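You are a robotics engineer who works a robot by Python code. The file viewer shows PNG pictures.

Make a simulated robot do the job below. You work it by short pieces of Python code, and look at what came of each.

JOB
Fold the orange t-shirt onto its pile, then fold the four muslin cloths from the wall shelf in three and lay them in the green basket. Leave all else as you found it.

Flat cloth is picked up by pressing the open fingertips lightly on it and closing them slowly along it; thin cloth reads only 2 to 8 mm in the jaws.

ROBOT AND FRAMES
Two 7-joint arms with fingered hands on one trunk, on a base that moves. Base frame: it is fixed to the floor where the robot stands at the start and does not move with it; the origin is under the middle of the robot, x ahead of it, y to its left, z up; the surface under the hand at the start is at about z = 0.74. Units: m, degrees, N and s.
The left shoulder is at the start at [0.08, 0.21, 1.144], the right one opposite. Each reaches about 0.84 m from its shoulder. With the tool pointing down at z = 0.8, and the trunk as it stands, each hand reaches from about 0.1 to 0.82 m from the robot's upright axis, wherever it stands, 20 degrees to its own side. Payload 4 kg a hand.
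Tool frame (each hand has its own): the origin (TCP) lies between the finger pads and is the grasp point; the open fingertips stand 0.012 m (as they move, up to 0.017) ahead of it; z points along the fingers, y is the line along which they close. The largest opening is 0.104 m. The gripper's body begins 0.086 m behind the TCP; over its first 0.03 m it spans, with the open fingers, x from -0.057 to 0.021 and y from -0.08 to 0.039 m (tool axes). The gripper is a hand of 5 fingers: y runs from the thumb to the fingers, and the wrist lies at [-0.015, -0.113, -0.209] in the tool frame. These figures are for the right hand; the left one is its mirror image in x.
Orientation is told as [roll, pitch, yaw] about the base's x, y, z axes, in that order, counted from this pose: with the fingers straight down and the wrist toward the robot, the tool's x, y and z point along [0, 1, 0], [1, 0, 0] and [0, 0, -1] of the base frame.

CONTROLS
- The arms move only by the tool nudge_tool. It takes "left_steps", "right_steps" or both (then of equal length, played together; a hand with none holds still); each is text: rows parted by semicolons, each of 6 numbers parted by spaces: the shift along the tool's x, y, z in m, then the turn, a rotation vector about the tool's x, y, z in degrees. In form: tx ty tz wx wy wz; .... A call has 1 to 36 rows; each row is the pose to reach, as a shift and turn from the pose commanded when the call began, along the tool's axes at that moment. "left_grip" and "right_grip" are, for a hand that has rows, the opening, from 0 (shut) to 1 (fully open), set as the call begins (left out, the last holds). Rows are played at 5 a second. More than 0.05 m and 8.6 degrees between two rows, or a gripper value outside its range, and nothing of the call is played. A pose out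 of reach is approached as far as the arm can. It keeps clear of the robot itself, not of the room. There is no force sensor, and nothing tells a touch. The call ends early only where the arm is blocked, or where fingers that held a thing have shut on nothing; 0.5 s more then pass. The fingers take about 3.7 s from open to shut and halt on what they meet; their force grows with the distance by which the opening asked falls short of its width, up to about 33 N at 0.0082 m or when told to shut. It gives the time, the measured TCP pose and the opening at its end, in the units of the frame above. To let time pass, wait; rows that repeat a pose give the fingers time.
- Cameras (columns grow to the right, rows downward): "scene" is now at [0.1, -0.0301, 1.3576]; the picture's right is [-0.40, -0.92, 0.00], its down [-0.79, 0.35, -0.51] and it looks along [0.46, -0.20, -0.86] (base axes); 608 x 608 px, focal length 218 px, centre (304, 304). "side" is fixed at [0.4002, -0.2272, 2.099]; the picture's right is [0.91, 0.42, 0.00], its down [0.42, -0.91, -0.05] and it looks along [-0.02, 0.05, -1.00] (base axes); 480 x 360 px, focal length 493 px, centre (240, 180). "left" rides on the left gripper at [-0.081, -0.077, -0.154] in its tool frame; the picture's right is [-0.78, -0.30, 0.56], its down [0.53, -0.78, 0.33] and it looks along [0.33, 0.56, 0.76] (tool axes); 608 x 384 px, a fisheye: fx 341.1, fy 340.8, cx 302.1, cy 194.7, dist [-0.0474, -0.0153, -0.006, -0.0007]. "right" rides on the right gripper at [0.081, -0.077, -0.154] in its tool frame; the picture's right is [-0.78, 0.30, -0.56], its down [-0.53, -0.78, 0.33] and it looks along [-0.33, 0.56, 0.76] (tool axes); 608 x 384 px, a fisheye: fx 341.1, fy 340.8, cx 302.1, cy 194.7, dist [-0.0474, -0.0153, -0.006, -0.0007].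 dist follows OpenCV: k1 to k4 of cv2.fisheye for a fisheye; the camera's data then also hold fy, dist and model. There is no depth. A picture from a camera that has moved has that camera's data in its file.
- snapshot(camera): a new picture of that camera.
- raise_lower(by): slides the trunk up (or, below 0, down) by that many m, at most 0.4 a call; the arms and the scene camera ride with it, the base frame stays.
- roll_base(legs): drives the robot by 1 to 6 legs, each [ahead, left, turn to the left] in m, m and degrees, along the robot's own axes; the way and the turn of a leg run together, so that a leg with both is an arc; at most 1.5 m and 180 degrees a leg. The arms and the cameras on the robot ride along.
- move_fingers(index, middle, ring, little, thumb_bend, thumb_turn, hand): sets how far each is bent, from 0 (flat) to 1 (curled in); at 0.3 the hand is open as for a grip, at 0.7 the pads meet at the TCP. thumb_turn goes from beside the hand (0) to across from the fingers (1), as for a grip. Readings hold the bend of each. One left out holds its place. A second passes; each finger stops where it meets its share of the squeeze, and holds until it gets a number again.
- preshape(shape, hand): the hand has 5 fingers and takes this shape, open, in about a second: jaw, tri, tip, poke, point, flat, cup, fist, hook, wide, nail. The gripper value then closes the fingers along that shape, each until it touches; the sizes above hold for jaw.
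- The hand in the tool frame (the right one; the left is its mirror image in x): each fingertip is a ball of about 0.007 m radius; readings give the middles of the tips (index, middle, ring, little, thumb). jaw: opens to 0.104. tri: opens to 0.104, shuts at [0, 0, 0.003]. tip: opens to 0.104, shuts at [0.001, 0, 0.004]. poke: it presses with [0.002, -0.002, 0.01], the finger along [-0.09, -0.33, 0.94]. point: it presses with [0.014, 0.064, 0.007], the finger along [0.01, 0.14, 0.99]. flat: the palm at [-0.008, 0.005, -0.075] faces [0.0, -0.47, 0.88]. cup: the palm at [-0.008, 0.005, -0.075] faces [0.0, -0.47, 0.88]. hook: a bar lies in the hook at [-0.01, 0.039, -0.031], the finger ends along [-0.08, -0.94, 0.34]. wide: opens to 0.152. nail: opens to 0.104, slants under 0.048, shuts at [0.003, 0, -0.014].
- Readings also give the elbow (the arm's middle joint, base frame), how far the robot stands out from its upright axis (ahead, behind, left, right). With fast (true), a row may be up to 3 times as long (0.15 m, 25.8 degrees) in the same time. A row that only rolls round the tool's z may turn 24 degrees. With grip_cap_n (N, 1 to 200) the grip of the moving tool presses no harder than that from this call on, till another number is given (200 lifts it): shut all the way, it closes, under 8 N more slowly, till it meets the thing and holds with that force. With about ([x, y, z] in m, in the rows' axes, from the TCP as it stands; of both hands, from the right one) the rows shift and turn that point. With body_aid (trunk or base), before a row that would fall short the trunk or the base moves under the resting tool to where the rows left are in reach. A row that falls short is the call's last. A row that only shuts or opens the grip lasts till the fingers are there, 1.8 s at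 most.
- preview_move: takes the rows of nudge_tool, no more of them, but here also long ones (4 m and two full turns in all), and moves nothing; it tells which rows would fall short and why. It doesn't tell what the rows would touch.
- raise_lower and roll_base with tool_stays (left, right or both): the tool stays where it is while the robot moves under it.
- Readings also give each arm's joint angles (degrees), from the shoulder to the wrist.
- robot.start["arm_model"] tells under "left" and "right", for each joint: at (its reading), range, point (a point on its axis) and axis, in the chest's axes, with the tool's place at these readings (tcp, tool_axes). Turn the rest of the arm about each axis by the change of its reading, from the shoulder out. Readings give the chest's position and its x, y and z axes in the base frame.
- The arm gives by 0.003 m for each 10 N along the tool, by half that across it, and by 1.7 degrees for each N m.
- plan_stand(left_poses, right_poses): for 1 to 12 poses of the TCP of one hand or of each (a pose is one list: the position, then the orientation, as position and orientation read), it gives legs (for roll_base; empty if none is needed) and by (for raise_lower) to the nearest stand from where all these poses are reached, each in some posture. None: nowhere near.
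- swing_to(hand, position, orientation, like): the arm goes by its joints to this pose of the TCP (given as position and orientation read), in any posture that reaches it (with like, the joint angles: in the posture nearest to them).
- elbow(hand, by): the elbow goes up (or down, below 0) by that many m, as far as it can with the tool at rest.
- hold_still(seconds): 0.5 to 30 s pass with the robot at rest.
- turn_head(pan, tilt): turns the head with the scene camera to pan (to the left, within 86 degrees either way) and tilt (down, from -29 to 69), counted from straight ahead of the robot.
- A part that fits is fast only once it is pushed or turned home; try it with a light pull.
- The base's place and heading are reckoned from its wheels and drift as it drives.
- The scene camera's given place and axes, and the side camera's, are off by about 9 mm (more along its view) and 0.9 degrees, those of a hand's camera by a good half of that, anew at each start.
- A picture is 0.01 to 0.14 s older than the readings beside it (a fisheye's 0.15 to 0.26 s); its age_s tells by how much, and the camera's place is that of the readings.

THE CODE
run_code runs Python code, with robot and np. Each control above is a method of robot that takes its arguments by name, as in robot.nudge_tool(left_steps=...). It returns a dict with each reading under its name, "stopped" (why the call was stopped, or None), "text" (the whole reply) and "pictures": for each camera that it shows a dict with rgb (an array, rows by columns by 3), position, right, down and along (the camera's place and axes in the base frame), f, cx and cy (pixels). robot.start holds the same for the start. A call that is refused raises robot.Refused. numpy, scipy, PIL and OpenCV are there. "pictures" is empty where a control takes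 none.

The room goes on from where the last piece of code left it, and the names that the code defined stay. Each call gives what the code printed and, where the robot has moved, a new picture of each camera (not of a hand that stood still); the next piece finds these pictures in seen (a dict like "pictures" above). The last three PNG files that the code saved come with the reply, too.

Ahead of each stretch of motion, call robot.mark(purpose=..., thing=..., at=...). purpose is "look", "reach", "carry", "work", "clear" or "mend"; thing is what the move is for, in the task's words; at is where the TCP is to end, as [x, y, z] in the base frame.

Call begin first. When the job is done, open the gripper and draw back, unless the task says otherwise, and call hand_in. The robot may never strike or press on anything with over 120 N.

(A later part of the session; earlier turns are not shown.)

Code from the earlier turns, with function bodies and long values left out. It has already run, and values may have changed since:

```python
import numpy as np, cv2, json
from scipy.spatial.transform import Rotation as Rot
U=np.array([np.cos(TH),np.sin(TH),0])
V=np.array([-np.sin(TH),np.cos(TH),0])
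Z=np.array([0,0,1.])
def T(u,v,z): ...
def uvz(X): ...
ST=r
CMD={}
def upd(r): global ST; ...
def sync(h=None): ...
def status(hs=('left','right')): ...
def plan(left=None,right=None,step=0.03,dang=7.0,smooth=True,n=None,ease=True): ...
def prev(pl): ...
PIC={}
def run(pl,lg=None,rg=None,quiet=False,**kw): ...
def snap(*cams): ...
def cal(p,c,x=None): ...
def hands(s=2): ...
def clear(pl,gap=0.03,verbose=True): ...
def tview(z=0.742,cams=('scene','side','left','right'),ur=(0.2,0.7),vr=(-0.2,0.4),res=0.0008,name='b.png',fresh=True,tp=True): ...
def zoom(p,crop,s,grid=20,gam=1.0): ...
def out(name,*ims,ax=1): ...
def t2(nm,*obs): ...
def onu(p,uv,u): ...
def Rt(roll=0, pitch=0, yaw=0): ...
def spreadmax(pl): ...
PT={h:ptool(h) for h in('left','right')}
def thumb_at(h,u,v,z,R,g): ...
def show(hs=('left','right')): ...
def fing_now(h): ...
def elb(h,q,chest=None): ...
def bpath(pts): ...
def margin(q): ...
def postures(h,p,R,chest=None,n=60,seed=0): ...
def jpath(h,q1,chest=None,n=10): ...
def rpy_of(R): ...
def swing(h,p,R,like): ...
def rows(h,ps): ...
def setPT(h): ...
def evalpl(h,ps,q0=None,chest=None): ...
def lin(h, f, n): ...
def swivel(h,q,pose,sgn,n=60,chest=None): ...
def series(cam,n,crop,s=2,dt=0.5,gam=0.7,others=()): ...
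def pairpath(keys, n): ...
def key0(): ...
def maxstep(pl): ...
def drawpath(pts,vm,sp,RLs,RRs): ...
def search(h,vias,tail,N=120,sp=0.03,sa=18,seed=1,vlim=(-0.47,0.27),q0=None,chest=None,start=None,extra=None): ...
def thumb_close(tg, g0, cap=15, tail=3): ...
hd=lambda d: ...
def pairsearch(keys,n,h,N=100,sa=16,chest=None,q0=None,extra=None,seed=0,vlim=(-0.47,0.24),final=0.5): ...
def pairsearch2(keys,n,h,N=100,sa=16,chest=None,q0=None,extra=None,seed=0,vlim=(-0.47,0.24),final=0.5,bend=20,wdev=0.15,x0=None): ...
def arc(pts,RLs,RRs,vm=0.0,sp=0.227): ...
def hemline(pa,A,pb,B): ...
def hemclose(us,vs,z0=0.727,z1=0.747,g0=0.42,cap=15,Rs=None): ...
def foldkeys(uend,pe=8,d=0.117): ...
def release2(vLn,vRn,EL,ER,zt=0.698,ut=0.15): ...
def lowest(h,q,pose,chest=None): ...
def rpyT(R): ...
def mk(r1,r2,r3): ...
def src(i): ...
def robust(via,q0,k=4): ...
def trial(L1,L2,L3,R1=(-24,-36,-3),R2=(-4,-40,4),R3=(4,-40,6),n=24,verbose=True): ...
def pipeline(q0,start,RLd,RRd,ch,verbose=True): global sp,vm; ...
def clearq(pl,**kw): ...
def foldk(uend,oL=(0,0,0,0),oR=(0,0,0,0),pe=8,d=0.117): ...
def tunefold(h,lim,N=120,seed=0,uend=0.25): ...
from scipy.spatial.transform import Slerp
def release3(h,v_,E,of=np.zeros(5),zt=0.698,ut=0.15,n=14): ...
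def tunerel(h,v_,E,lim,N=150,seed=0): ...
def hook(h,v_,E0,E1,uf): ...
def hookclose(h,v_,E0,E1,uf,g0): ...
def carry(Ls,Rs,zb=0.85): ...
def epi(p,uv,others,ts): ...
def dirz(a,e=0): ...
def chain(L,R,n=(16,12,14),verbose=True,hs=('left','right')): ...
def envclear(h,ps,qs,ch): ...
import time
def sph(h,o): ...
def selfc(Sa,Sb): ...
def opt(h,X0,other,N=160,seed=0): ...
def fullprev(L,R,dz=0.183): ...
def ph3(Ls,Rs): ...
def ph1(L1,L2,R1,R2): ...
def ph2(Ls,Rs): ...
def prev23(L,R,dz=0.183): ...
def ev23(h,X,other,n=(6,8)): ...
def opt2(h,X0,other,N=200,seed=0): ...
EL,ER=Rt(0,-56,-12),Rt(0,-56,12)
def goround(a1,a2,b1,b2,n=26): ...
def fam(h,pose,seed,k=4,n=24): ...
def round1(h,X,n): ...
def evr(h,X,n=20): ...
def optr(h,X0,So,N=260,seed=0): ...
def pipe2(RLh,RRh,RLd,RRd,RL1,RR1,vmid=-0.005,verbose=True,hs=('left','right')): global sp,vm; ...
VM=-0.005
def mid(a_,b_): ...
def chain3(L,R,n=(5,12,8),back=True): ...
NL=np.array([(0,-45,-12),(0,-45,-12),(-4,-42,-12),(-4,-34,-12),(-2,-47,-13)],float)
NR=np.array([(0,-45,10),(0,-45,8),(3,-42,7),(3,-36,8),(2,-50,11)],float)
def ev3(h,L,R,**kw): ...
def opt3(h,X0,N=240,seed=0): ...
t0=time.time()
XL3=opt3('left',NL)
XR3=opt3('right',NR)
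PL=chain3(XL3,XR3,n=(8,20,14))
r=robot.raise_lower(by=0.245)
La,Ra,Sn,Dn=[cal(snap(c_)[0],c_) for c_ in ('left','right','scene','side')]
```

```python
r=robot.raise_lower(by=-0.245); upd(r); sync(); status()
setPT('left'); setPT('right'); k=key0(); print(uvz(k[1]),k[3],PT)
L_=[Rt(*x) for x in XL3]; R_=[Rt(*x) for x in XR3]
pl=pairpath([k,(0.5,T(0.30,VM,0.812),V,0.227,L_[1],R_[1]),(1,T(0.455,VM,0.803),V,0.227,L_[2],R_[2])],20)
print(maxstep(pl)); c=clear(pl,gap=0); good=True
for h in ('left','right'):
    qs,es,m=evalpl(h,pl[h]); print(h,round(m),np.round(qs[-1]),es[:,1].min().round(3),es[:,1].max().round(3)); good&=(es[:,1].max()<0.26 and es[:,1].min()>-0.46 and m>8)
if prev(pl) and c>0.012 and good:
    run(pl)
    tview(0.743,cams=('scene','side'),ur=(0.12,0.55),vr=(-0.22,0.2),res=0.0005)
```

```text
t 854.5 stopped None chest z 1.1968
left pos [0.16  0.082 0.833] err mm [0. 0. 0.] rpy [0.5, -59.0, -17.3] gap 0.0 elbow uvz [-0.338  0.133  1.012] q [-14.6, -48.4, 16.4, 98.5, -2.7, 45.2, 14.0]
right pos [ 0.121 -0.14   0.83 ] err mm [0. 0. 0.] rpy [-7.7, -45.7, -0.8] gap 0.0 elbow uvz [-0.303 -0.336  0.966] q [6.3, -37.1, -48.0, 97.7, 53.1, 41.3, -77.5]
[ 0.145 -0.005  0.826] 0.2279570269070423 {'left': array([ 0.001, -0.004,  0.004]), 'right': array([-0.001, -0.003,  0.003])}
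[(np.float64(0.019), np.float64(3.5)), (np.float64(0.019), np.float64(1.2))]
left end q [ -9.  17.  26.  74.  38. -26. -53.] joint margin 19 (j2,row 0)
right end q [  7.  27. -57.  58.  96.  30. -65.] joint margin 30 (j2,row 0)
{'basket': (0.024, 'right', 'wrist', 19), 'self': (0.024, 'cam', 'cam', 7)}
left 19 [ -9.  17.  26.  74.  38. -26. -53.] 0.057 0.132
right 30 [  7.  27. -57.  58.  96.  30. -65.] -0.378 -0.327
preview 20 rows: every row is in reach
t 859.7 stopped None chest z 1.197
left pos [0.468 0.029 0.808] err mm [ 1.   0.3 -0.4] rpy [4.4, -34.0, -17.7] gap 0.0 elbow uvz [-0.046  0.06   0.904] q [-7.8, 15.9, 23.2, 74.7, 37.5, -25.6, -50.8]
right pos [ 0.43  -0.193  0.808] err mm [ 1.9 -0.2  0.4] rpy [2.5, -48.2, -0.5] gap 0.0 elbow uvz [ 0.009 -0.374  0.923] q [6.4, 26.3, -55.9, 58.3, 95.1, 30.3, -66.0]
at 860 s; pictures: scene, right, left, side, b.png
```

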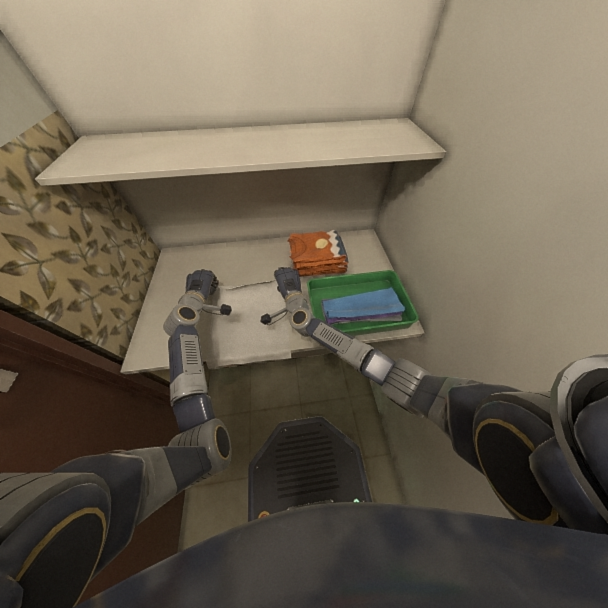

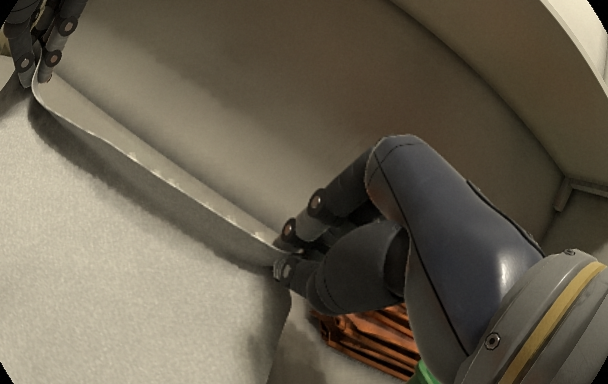

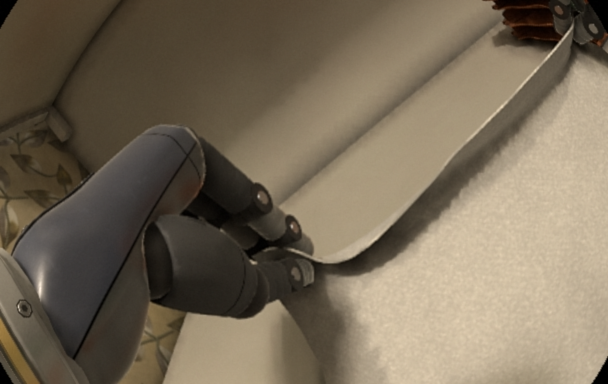

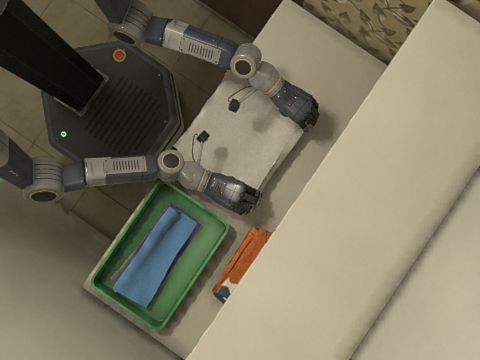

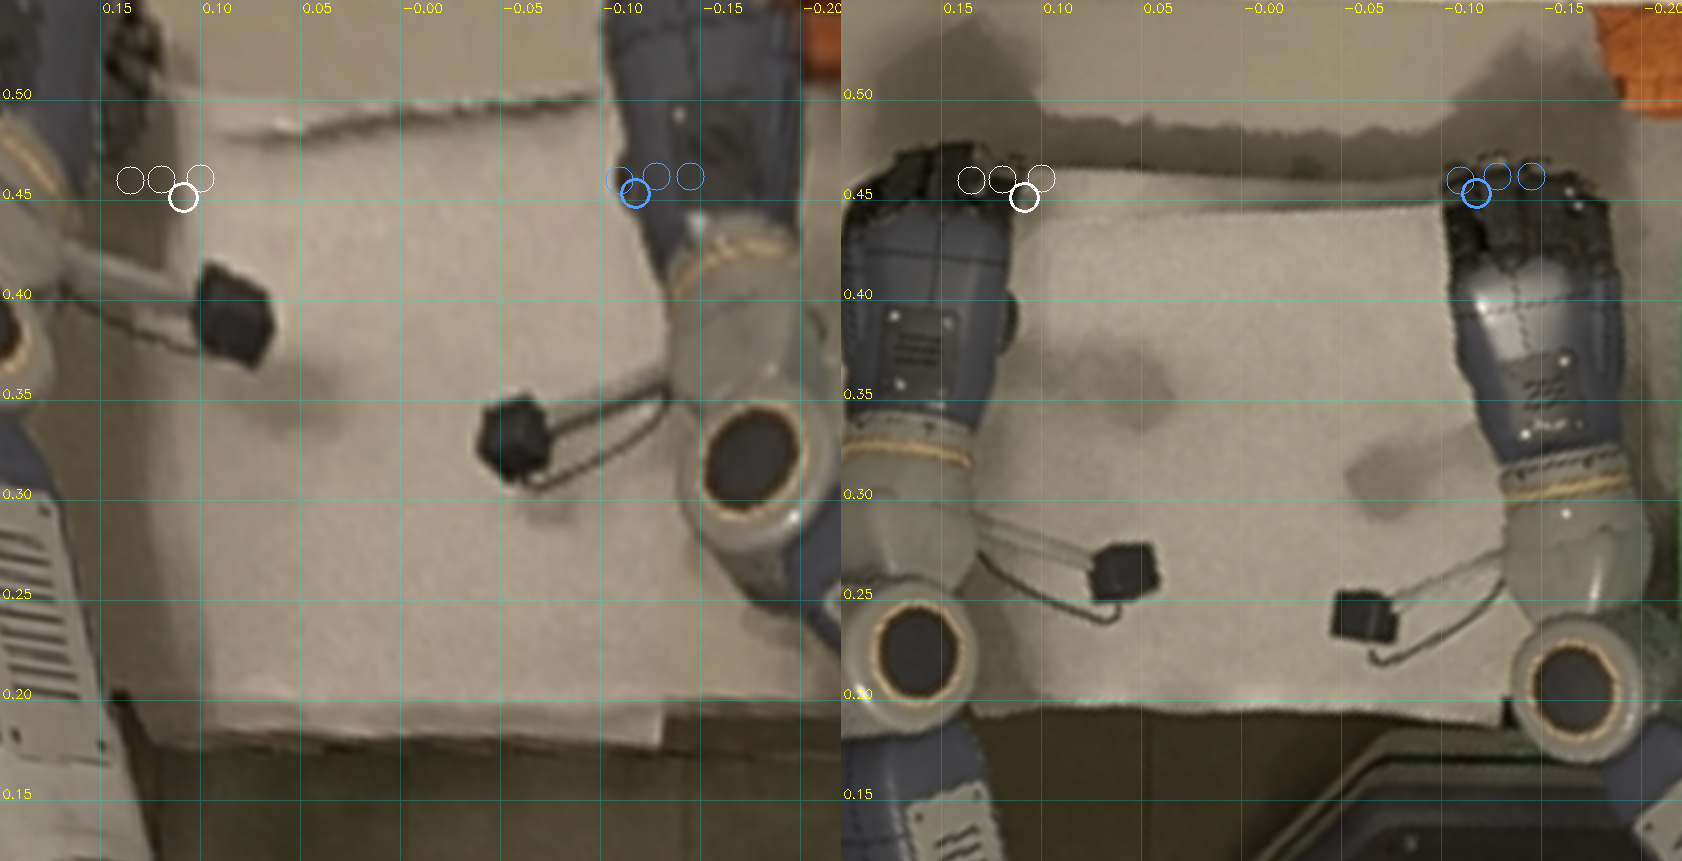

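```python
pts=[(0.4645,0.804),(0.44,0.819),(0.402,0.829),(0.363,0.82),(0.335,0.799),(0.316,0.775)]
k=key0(); sv=dict(CMD)
pre=pairpath([k,(1,T(0.4645,VM,0.803),V,0.227,k[4],k[5])],2)
pre={h:pre[h]+[pre[h][-1]] for h in pre}
CMD.update({h:pre[h][-1] for h in pre})
try: f1=pairpath(arc(pts[1:],L_[3],R_[3],vm=VM),14)
finally: CMD.update(sv)
pl={h:pre[h]+f1[h] for h in pre}
print(maxstep(pl)); c=clear(pl,gap=0); good=True
for h in ('left','right'):
    qs,es,m=evalpl(h,pl[h]); print(h,round(m),np.round(qs[-1]),es[:,1].min().round(3),es[:,1].max().round(3)); good&=(es[:,1].max()<0.26 and es[:,1].min()>-0.46 and m>8)
if prev(pl) and c>0.008 and good:
    run(pl)
    tview(0.745,cams=('scene','side'),ur=(0.12,0.47),vr=(-0.22,0.2),res=0.0005); hands()
```

```text
[(np.float64(0.015), np.float64(1.5)), (np.float64(0.015), np.float64(0.5))]
left end q [  -0.   -7.   25.   84.   92.  -43. -103.] joint margin 56 (j4,row 11)
right end q [ 17.  -3. -54.  80.  85.  27. -81.] joint margin 54 (j4,row 2)
{'table': (0.041, 'right', 'thumb', 16), 'pile': (0.044, 'right', 'hand', 2), 'basket': (0.024, 'right', 'wrist', 0)}
left 56 [  -0.   -7.   25.   84.   92.  -43. -103.] 0.06 0.071
right 54 [ 17.  -3. -54.  80.  85.  27. -81.] -0.374 -0.35
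preview 17 rows: every row is in reach
t 864.7 stopped None chest z 1.197
left pos [0.33  0.053 0.78 ] err mm [ 0.9  0.5 -0.5] rpy [7.2, -43.1, -34.7] gap 0.0 elbow uvz [-0.165  0.068  0.902] q [0.9, -7.3, 24.0, 84.2, 92.3, -43.4, -103.5]
right pos [ 0.292 -0.169  0.778] err mm [ 0.7  0.  -0.9] rpy [2.0, -43.1, -1.6] gap 0.0 elbow uvz [-0.142 -0.351  0.898] q [14.3, -3.0, -51.5, 79.5, 85.2, 27.3, -80.7]
at 865 s; pictures: scene, right, left, side, b.png, a.png
```

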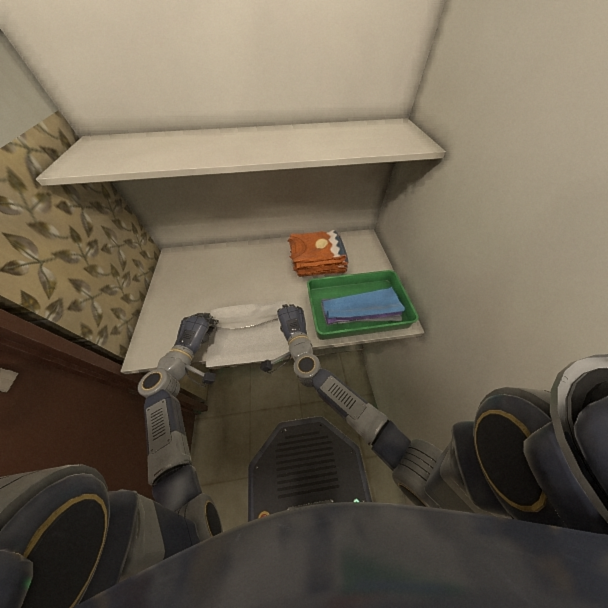

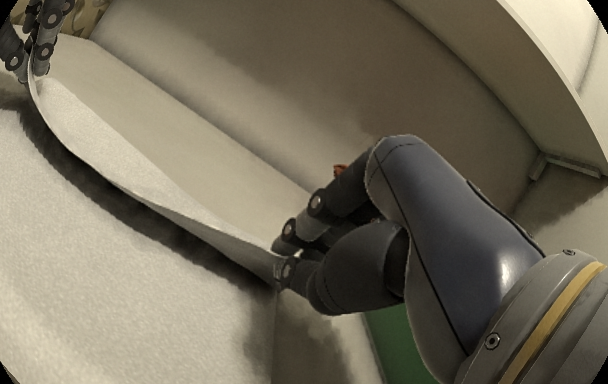

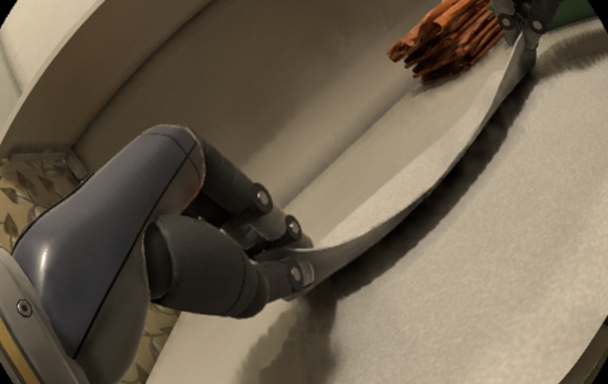

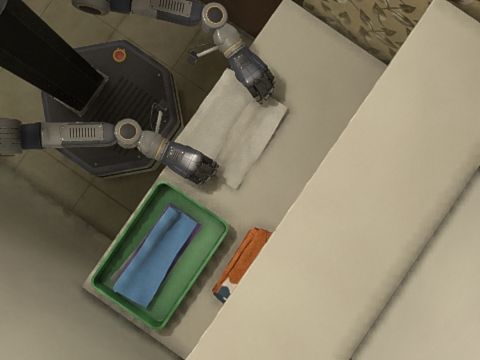

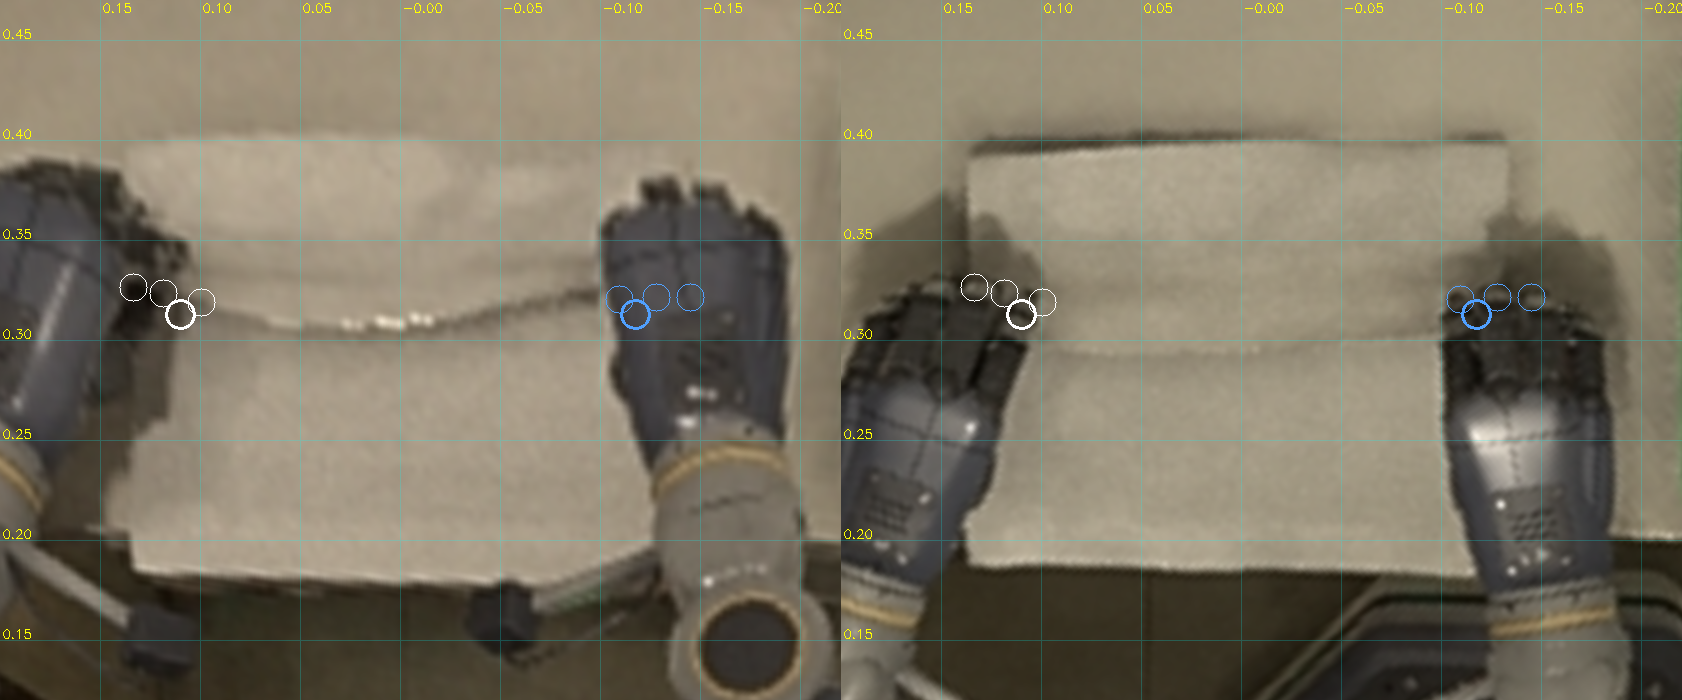

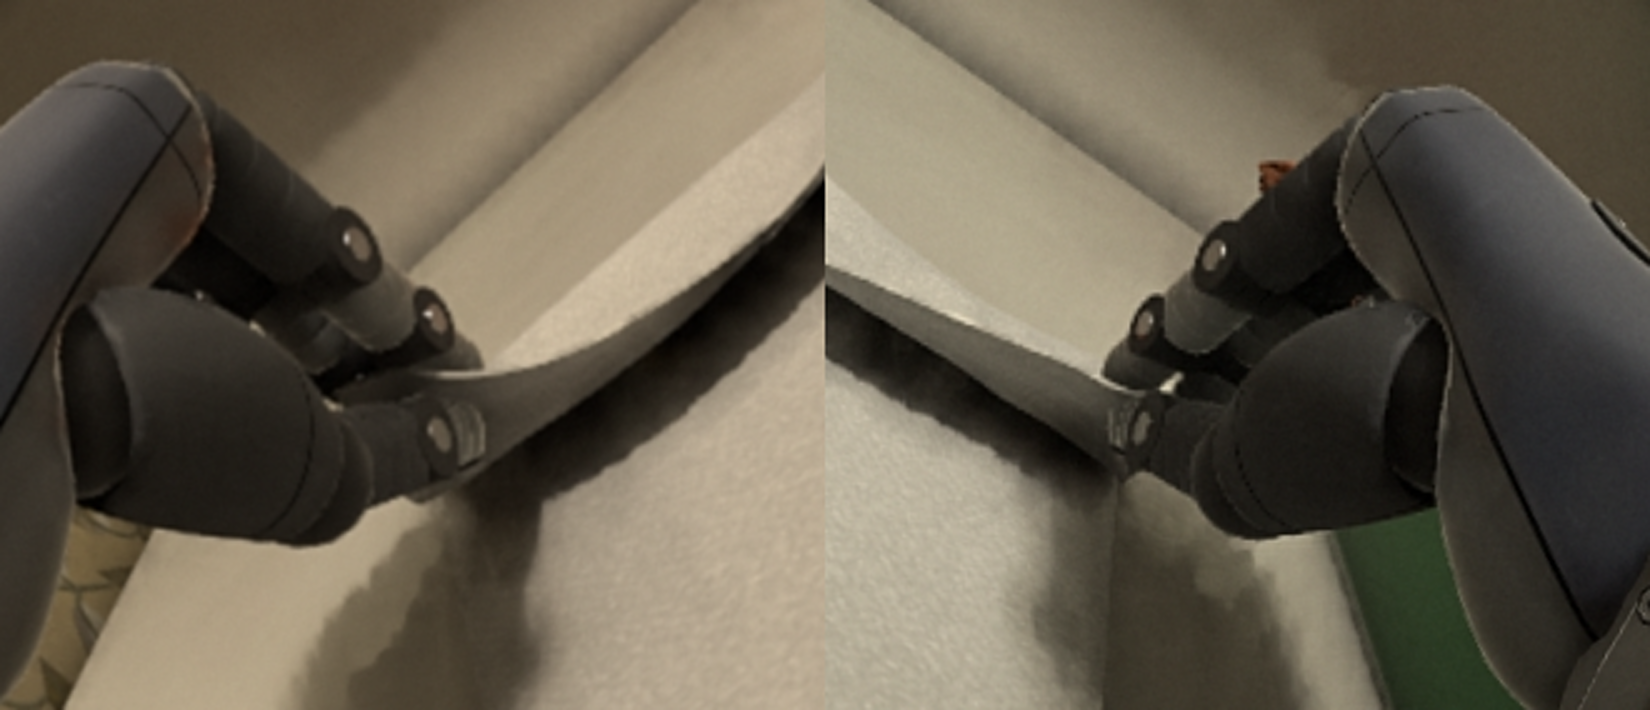

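```python
(pl_,Rl_),(pr_,Rr_)=CMD['left'],CMD['right']
sv=dict(CMD); vLp,vRp=0.117,-0.111
CMD['left']=(pl_+0.004*Z+0.002*U,Rl_); CMD['right']=(pr_+0.004*Z+0.002*U,Rr_)
pl=plan(left=[(pl_-0.035*U+0.028*Z+0.008*V,Rt(7,-43,-22)),thumb_at('left',0.19,vLp+0.004,0.785,Rt(5,-46,-14),0.42),thumb_at('left',0.155,vLp+0.002,0.745,EL,0.42),thumb_at('left',0.16,vLp,0.704,EL,0.42)],
        right=[(pr_-0.035*U+0.028*Z-0.004*V,Rt(3,-45,8)),thumb_at('right',0.19,vRp-0.004,0.785,Rt(4,-50,8),0.42),thumb_at('right',0.155,vRp-0.002,0.745,ER,0.42),thumb_at('right',0.16,vRp,0.704,ER,0.42)],step=0.022)
CMD.update(sv)
for h,(p,R_0) in (('left',(pl_,Rl_)),('right',(pr_,Rr_))):
    pl[h]=[(p+0.001*k*Z+0.0005*k*U,R_0) for k in range(1,5)]+pl[h]
print(maxstep(pl)); c=clear(pl)
ok=True
for h in ('left','right'):
    qs,es,m=evalpl(h,pl[h]); print(h,round(m),np.round(qs[-1]),es[-1].round(2),es[:,1].min().round(3),es[:,1].max().round(3)); ok&=es[:,1].min()>-0.46 and m>8
if prev(pl) and c>0.008 and ok:
    robot.mark(purpose='reach',thing='white muslin cloth',at=[round(float(x),3) for x in T(0.2,vRp,0.75)])
    r=run(pl,lg=0.42,rg=0.42)
    tview(0.745,cams=('scene','side'),ur=(0.12,0.45),vr=(-0.22,0.2),res=0.0005); hands()
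```

```text
[(np.float64(0.023), np.float64(4.0)), (np.float64(0.023), np.float64(2.4))]
left end q [  18.  -25.   17.   73.  129.  -64. -139.] joint margin 33 (j7,row 15)
right end q [-12. -17. -36.  67.  42.  55. -41.] joint margin 42 (j2,row 11)
{'table': (0.039, 'right', 'thumb', 0)}
left 33 [  18.  -25.   17.   73.  129.  -64. -139.] [-0.24  0.03  0.93] 0.022 0.069
right 42 [-12. -17. -36.  67.  42.  55. -41.] [-0.21 -0.37  0.91] -0.38 -0.336
preview 16 rows: every row is in reach
t 868.5 stopped None chest z 1.1971
left pos [0.191 0.083 0.729] err mm [ 0.5 -0.2 -0.6] rpy [0.6, -56.0, -22.2] gap 0.0436 elbow uvz [-0.242  0.027  0.933] q [18.3, -24.8, 17.0, 72.8, 128.8, -64.1, -138.9]
right pos [ 0.153 -0.137  0.73 ] err mm [ 0.6 -1.2 -0.1] rpy [-0.5, -56.1, 3.0] gap 0.0416 elbow uvz [-0.208 -0.375  0.915] q [-12.2, -16.7, -35.7, 66.8, 41.4, 55.1, -40.7]
at 869 s; pictures: scene, right, left, side, b.png, a.png
```

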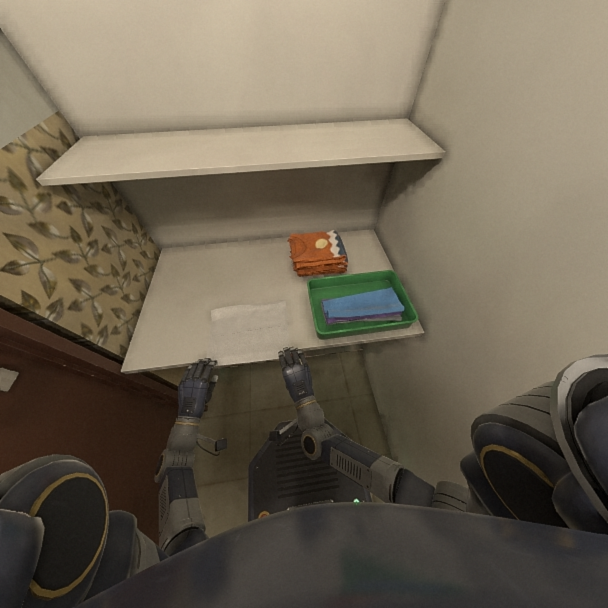

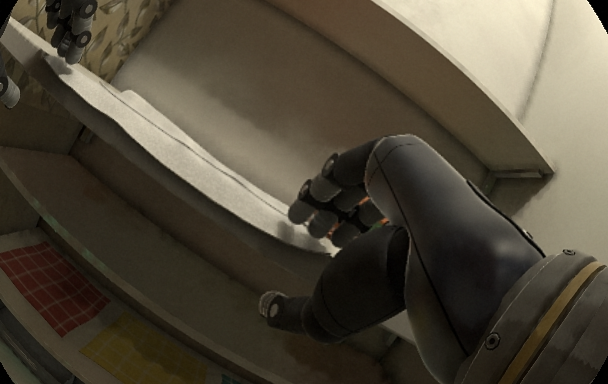

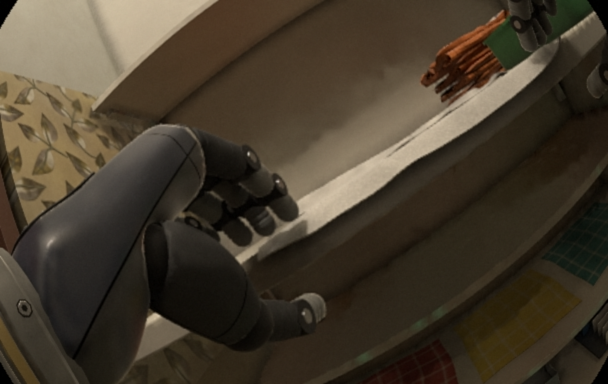

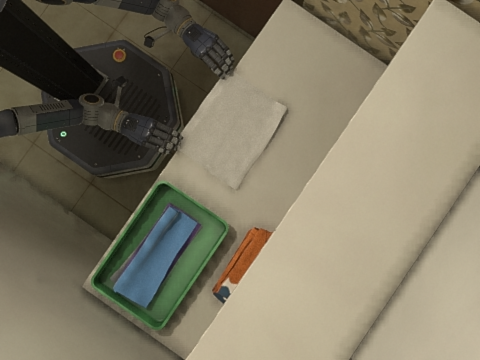

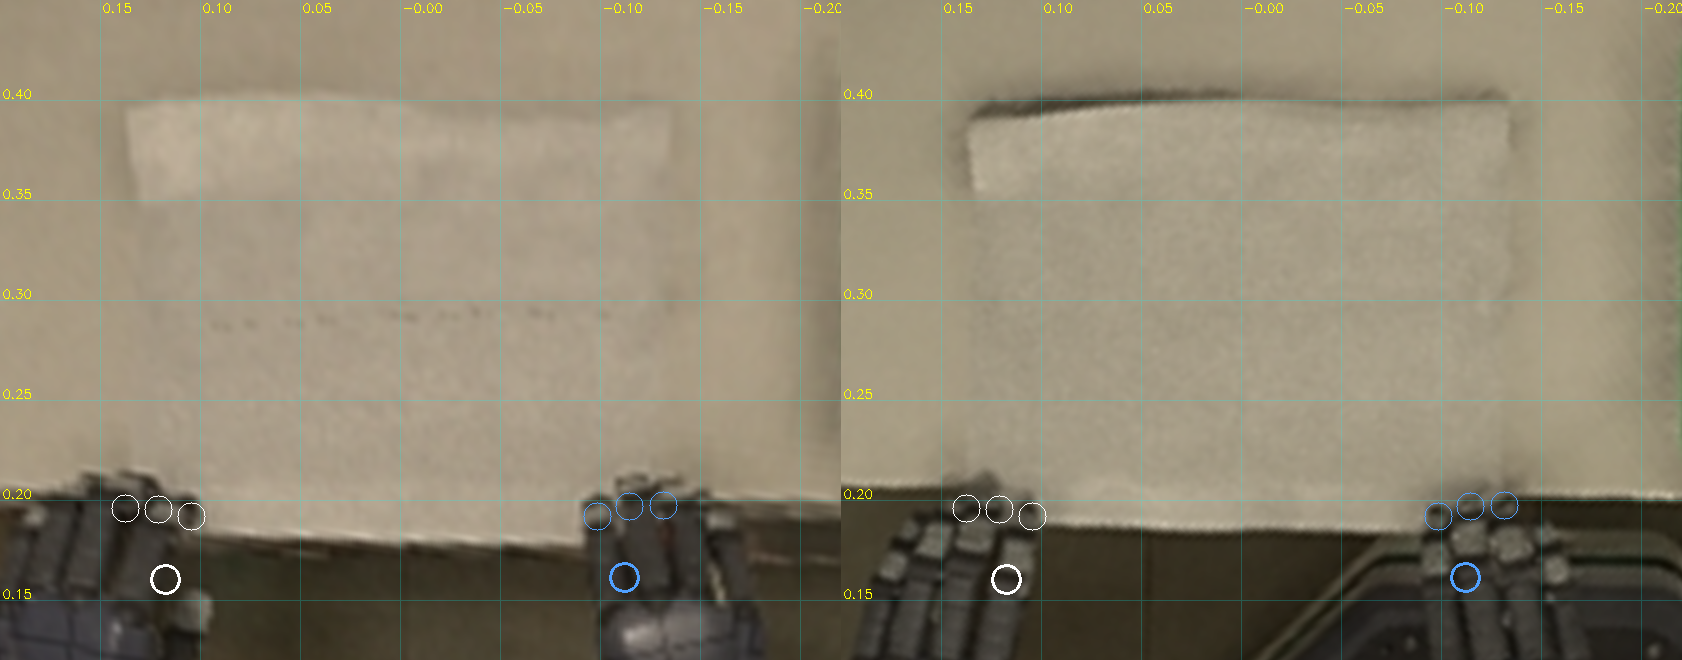

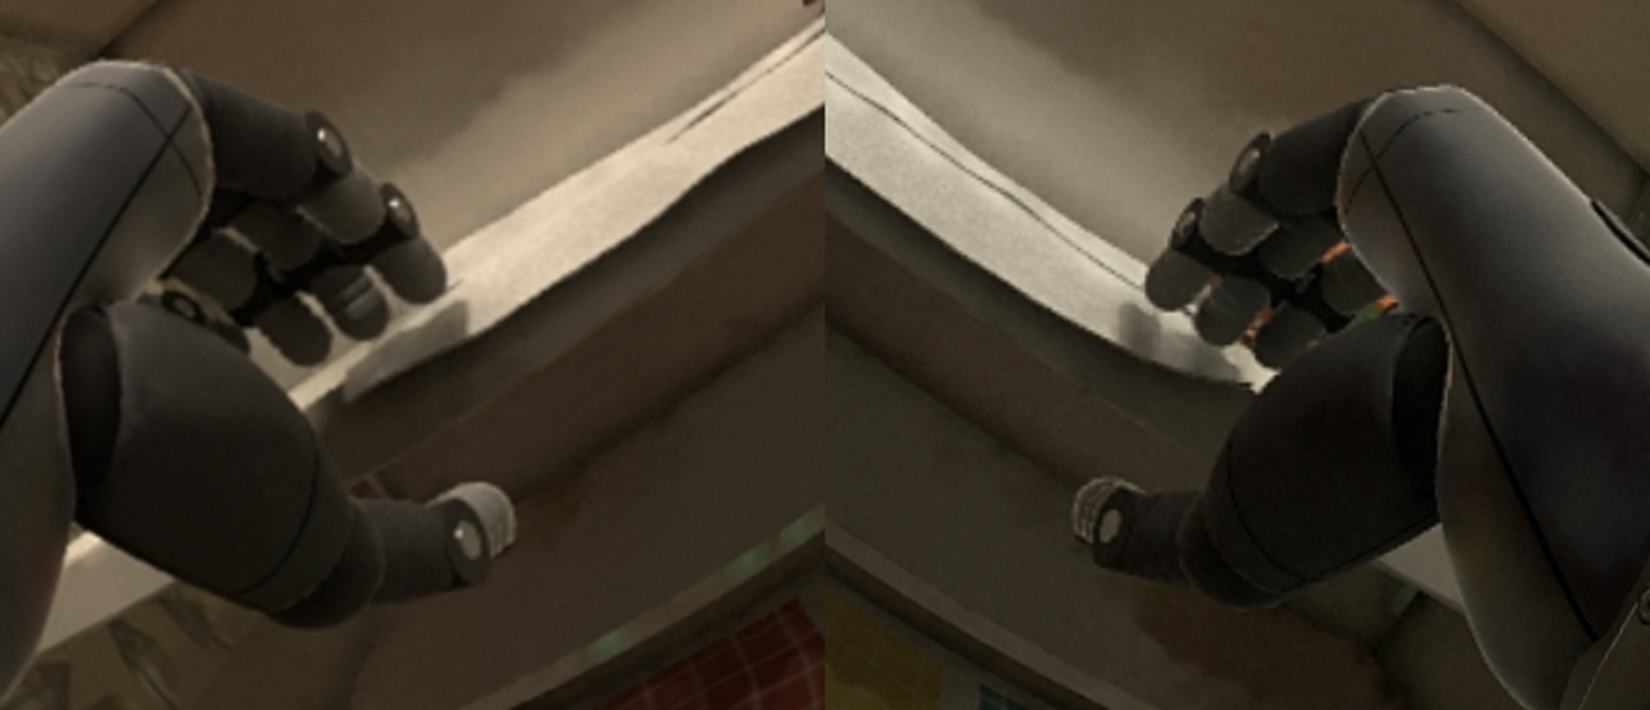

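```python
Lh,Rh_=[cal(PIC[c_],c_) for c_ in ('left','right')]
t2('Lc',(Lh,(259,260)),(Rh_,(42,57))); t2('Rc',(Lh,(561,42)),(Rh_,(331,255)))
print(uvz(onu(Lh,(259,260),0.186)),uvz(onu(Rh_,(331,255),0.182)))
uL,uR,vLp,vRp=0.1971,0.1938,0.116,-0.110
W=[(-0.027,0.704),(-0.014,0.704),(-0.004,0.7045),(0,0.707),(0,0.713),(0,0.720),(0,0.727)]
plH={'left':[thumb_at('left',uL+du,vLp,z,EL,0.42) for du,z in W],'right':[thumb_at('right',uR+du,vRp,z,ER,0.42) for du,z in W]}
if prev(plH):
    r=run(plH,quiet=True); show()
    L_,R_=snap('left','right'); out('a.png',zoom(L_,(200,180,400,340),4,gam=0.7),zoom(R_,(190,180,390,340),4,gam=0.7))
```

```text
Lc [0.193 0.134 0.739] [2.1 2.1]
Rc [ 0.183 -0.131  0.741] [0.8 0.8]
[0.186 0.132 0.741] [ 0.182 -0.131  0.74 ]
preview 7 rows: every row is in reach
left gap 0.0439 zerr -0.0006 [[0.2291, 0.1034, 0.774], [0.2325, 0.1198, 0.7747], [0.2333, 0.1367, 0.7765], [0.2276, 0.1528, 0.7854], [0.1975, 0.1165, 0.7252]]
right gap 0.0416 zerr 0.0001 [[0.2258, -0.0968, 0.7752], [0.2307, -0.1132, 0.7744], [0.2316, -0.1301, 0.7766], [0.2249, -0.1465, 0.7868], [0.1954, -0.1103, 0.7264]]
at 870 s; pictures: scene, right, left, side, a.png
```

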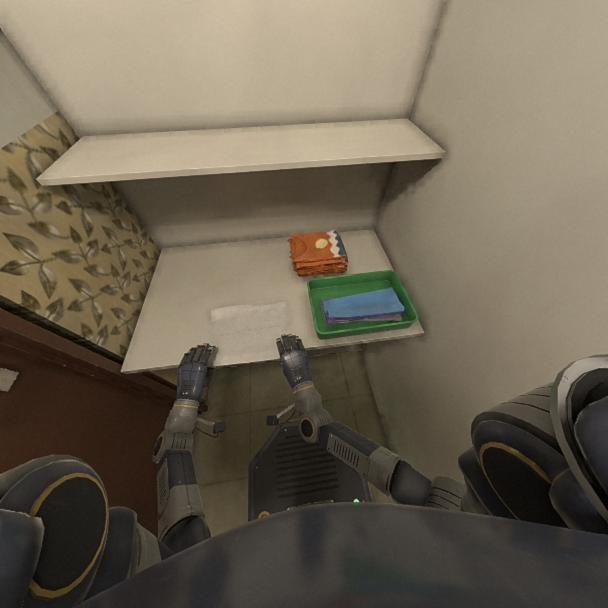

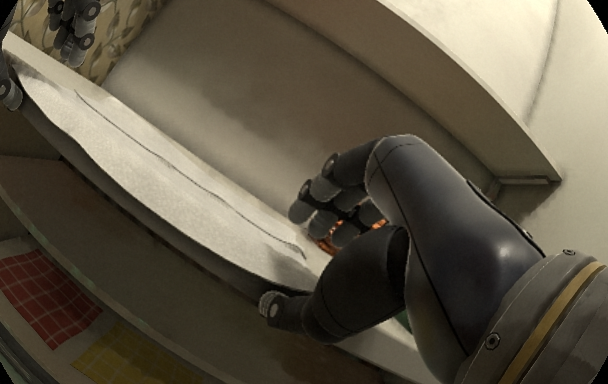

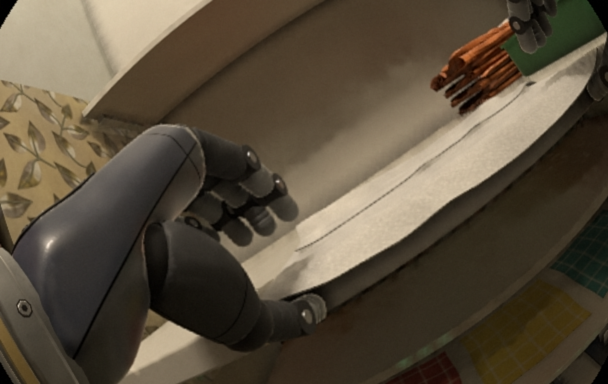

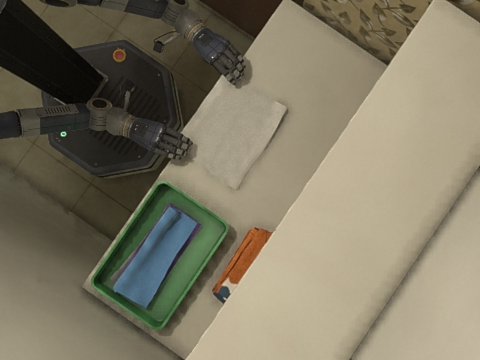

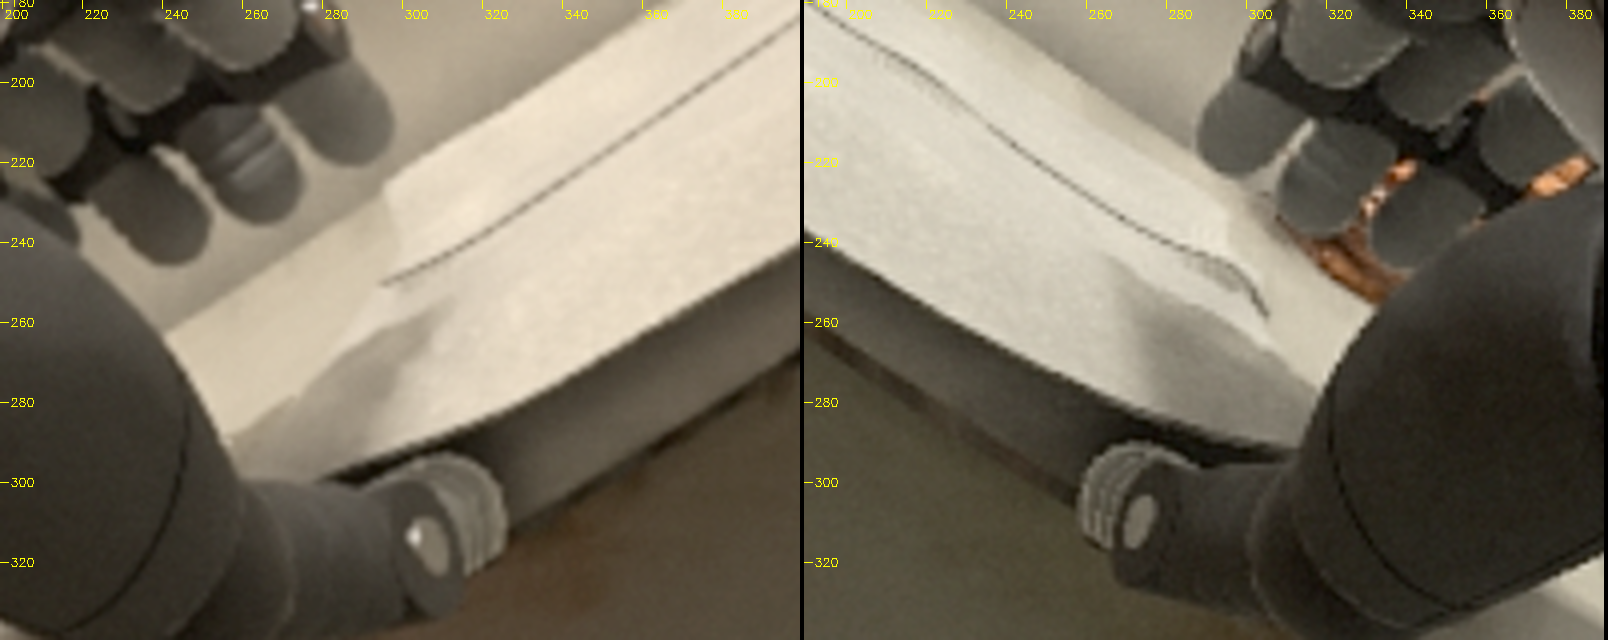

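```python
r=hemclose({'left':uL,'right':uR},{'left':vLp,'right':vRp}); show(); hands()
setPT('left'); setPT('right'); k0=key0(); print(uvz(k0[1]),k0[3])
vm,sp=float(uvz(k0[1])[1]),float(k0[3])+0.003
def tunefold2(h,lim,N=150,seed=0,**kw):
    rs=np.random.RandomState(seed); cur=np.zeros(4); cb=-1e9
    for i in range(N):
        of=np.round(rs.uniform(-1,1,4)*np.array([12,12,8,8]))*(i>0) if i<N*0.6 else np.clip(cur+np.round(rs.randn(4)*3),[-14,-14,-9,-9],[14,14,9,9])
        ps=pairpath(foldk(**kw,**{'oL' if h=='left' else 'oR':of}),24)[h]
        qs,es,m=evalpl(h,ps); b=np.abs(np.array(qs)[:,5]).min(); dq=np.abs(np.diff(np.array(qs),axis=0)).max()
        viol=max(0,lim[0]-es[:,1].min())+max(0,es[:,1].max()-lim[1])
        c=min(m,18)-500*viol-0.6*max(0,18-b)-0.3*np.linalg.norm(of)-0.5*max(0,dq-18)
        if c>cb: cb=c; cur=of; info=(round(m),round(b),round(dq),es[:,1].min().round(3),es[:,1].max().round(3),np.round(qs[-1]),es[-1].round(2))
    print(h,round(cb,1),cur,*info); return cur
FK=dict(uend=0.25,pe=12,d=0.11)
oL=tunefold2('left',(0.02,0.22),**FK); oR=tunefold2('right',(-0.45,-0.29),**FK)
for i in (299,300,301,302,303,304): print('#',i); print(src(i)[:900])
```

```text
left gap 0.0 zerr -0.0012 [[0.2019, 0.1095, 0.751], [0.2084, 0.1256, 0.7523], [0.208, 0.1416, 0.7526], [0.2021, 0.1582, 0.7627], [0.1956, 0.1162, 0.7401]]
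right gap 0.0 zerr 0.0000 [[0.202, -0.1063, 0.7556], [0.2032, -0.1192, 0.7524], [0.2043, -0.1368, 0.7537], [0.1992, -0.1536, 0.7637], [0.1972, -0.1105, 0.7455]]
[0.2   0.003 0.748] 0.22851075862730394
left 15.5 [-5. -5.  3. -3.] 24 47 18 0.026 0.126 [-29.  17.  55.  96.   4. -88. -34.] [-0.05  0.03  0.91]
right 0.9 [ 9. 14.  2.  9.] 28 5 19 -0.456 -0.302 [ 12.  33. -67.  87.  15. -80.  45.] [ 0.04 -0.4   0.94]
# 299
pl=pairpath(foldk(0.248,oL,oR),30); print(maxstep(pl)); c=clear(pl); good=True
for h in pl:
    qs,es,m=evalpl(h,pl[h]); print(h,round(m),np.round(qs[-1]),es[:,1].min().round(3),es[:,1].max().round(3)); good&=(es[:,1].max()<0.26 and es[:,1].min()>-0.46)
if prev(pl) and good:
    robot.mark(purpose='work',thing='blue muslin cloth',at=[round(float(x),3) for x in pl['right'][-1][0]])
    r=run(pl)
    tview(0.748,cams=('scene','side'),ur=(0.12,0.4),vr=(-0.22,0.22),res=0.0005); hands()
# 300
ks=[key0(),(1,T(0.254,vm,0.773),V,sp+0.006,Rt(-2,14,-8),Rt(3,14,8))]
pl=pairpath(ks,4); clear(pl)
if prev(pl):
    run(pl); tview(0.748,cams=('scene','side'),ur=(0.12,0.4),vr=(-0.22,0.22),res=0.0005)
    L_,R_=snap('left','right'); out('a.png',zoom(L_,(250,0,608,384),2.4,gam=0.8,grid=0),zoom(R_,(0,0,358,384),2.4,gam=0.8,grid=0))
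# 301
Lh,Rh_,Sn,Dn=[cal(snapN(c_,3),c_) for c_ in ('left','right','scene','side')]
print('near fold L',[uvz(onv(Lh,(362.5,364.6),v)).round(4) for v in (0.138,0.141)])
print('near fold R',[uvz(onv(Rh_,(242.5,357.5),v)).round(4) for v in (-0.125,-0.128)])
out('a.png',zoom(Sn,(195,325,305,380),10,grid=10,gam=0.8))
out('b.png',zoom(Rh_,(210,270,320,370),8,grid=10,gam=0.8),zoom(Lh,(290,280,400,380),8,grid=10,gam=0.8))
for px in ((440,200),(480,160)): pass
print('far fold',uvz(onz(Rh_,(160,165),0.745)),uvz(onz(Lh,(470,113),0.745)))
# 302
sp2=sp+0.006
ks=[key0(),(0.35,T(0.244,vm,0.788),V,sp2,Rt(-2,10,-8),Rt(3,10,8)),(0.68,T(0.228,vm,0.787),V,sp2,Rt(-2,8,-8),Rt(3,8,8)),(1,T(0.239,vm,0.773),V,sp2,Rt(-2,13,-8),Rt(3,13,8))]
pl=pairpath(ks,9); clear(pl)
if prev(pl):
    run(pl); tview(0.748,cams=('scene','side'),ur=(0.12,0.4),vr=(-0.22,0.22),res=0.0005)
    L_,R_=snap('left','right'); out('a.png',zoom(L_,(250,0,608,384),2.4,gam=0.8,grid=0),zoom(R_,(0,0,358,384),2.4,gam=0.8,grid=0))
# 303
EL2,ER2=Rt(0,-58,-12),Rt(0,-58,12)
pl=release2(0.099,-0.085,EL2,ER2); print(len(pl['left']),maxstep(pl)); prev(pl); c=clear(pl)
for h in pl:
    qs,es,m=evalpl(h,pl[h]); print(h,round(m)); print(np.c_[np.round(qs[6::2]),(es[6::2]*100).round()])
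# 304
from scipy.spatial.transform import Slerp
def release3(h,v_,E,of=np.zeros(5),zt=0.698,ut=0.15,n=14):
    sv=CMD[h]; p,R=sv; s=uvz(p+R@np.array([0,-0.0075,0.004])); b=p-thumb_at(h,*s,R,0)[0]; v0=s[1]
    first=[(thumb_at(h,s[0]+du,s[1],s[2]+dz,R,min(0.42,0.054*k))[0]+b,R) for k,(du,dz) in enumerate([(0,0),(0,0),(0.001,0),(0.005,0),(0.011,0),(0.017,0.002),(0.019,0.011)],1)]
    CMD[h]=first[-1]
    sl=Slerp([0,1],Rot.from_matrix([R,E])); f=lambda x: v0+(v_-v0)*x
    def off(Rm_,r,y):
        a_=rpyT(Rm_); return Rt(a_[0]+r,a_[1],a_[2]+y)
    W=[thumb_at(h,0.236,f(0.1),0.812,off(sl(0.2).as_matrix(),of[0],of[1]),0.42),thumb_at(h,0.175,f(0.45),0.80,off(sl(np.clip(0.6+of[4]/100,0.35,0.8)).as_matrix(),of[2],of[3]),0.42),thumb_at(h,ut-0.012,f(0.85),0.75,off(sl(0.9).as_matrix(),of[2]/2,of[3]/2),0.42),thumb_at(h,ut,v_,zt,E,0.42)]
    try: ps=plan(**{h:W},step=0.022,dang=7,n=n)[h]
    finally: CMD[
at 873 s; pictures: scene, right, left, side, a.png
```

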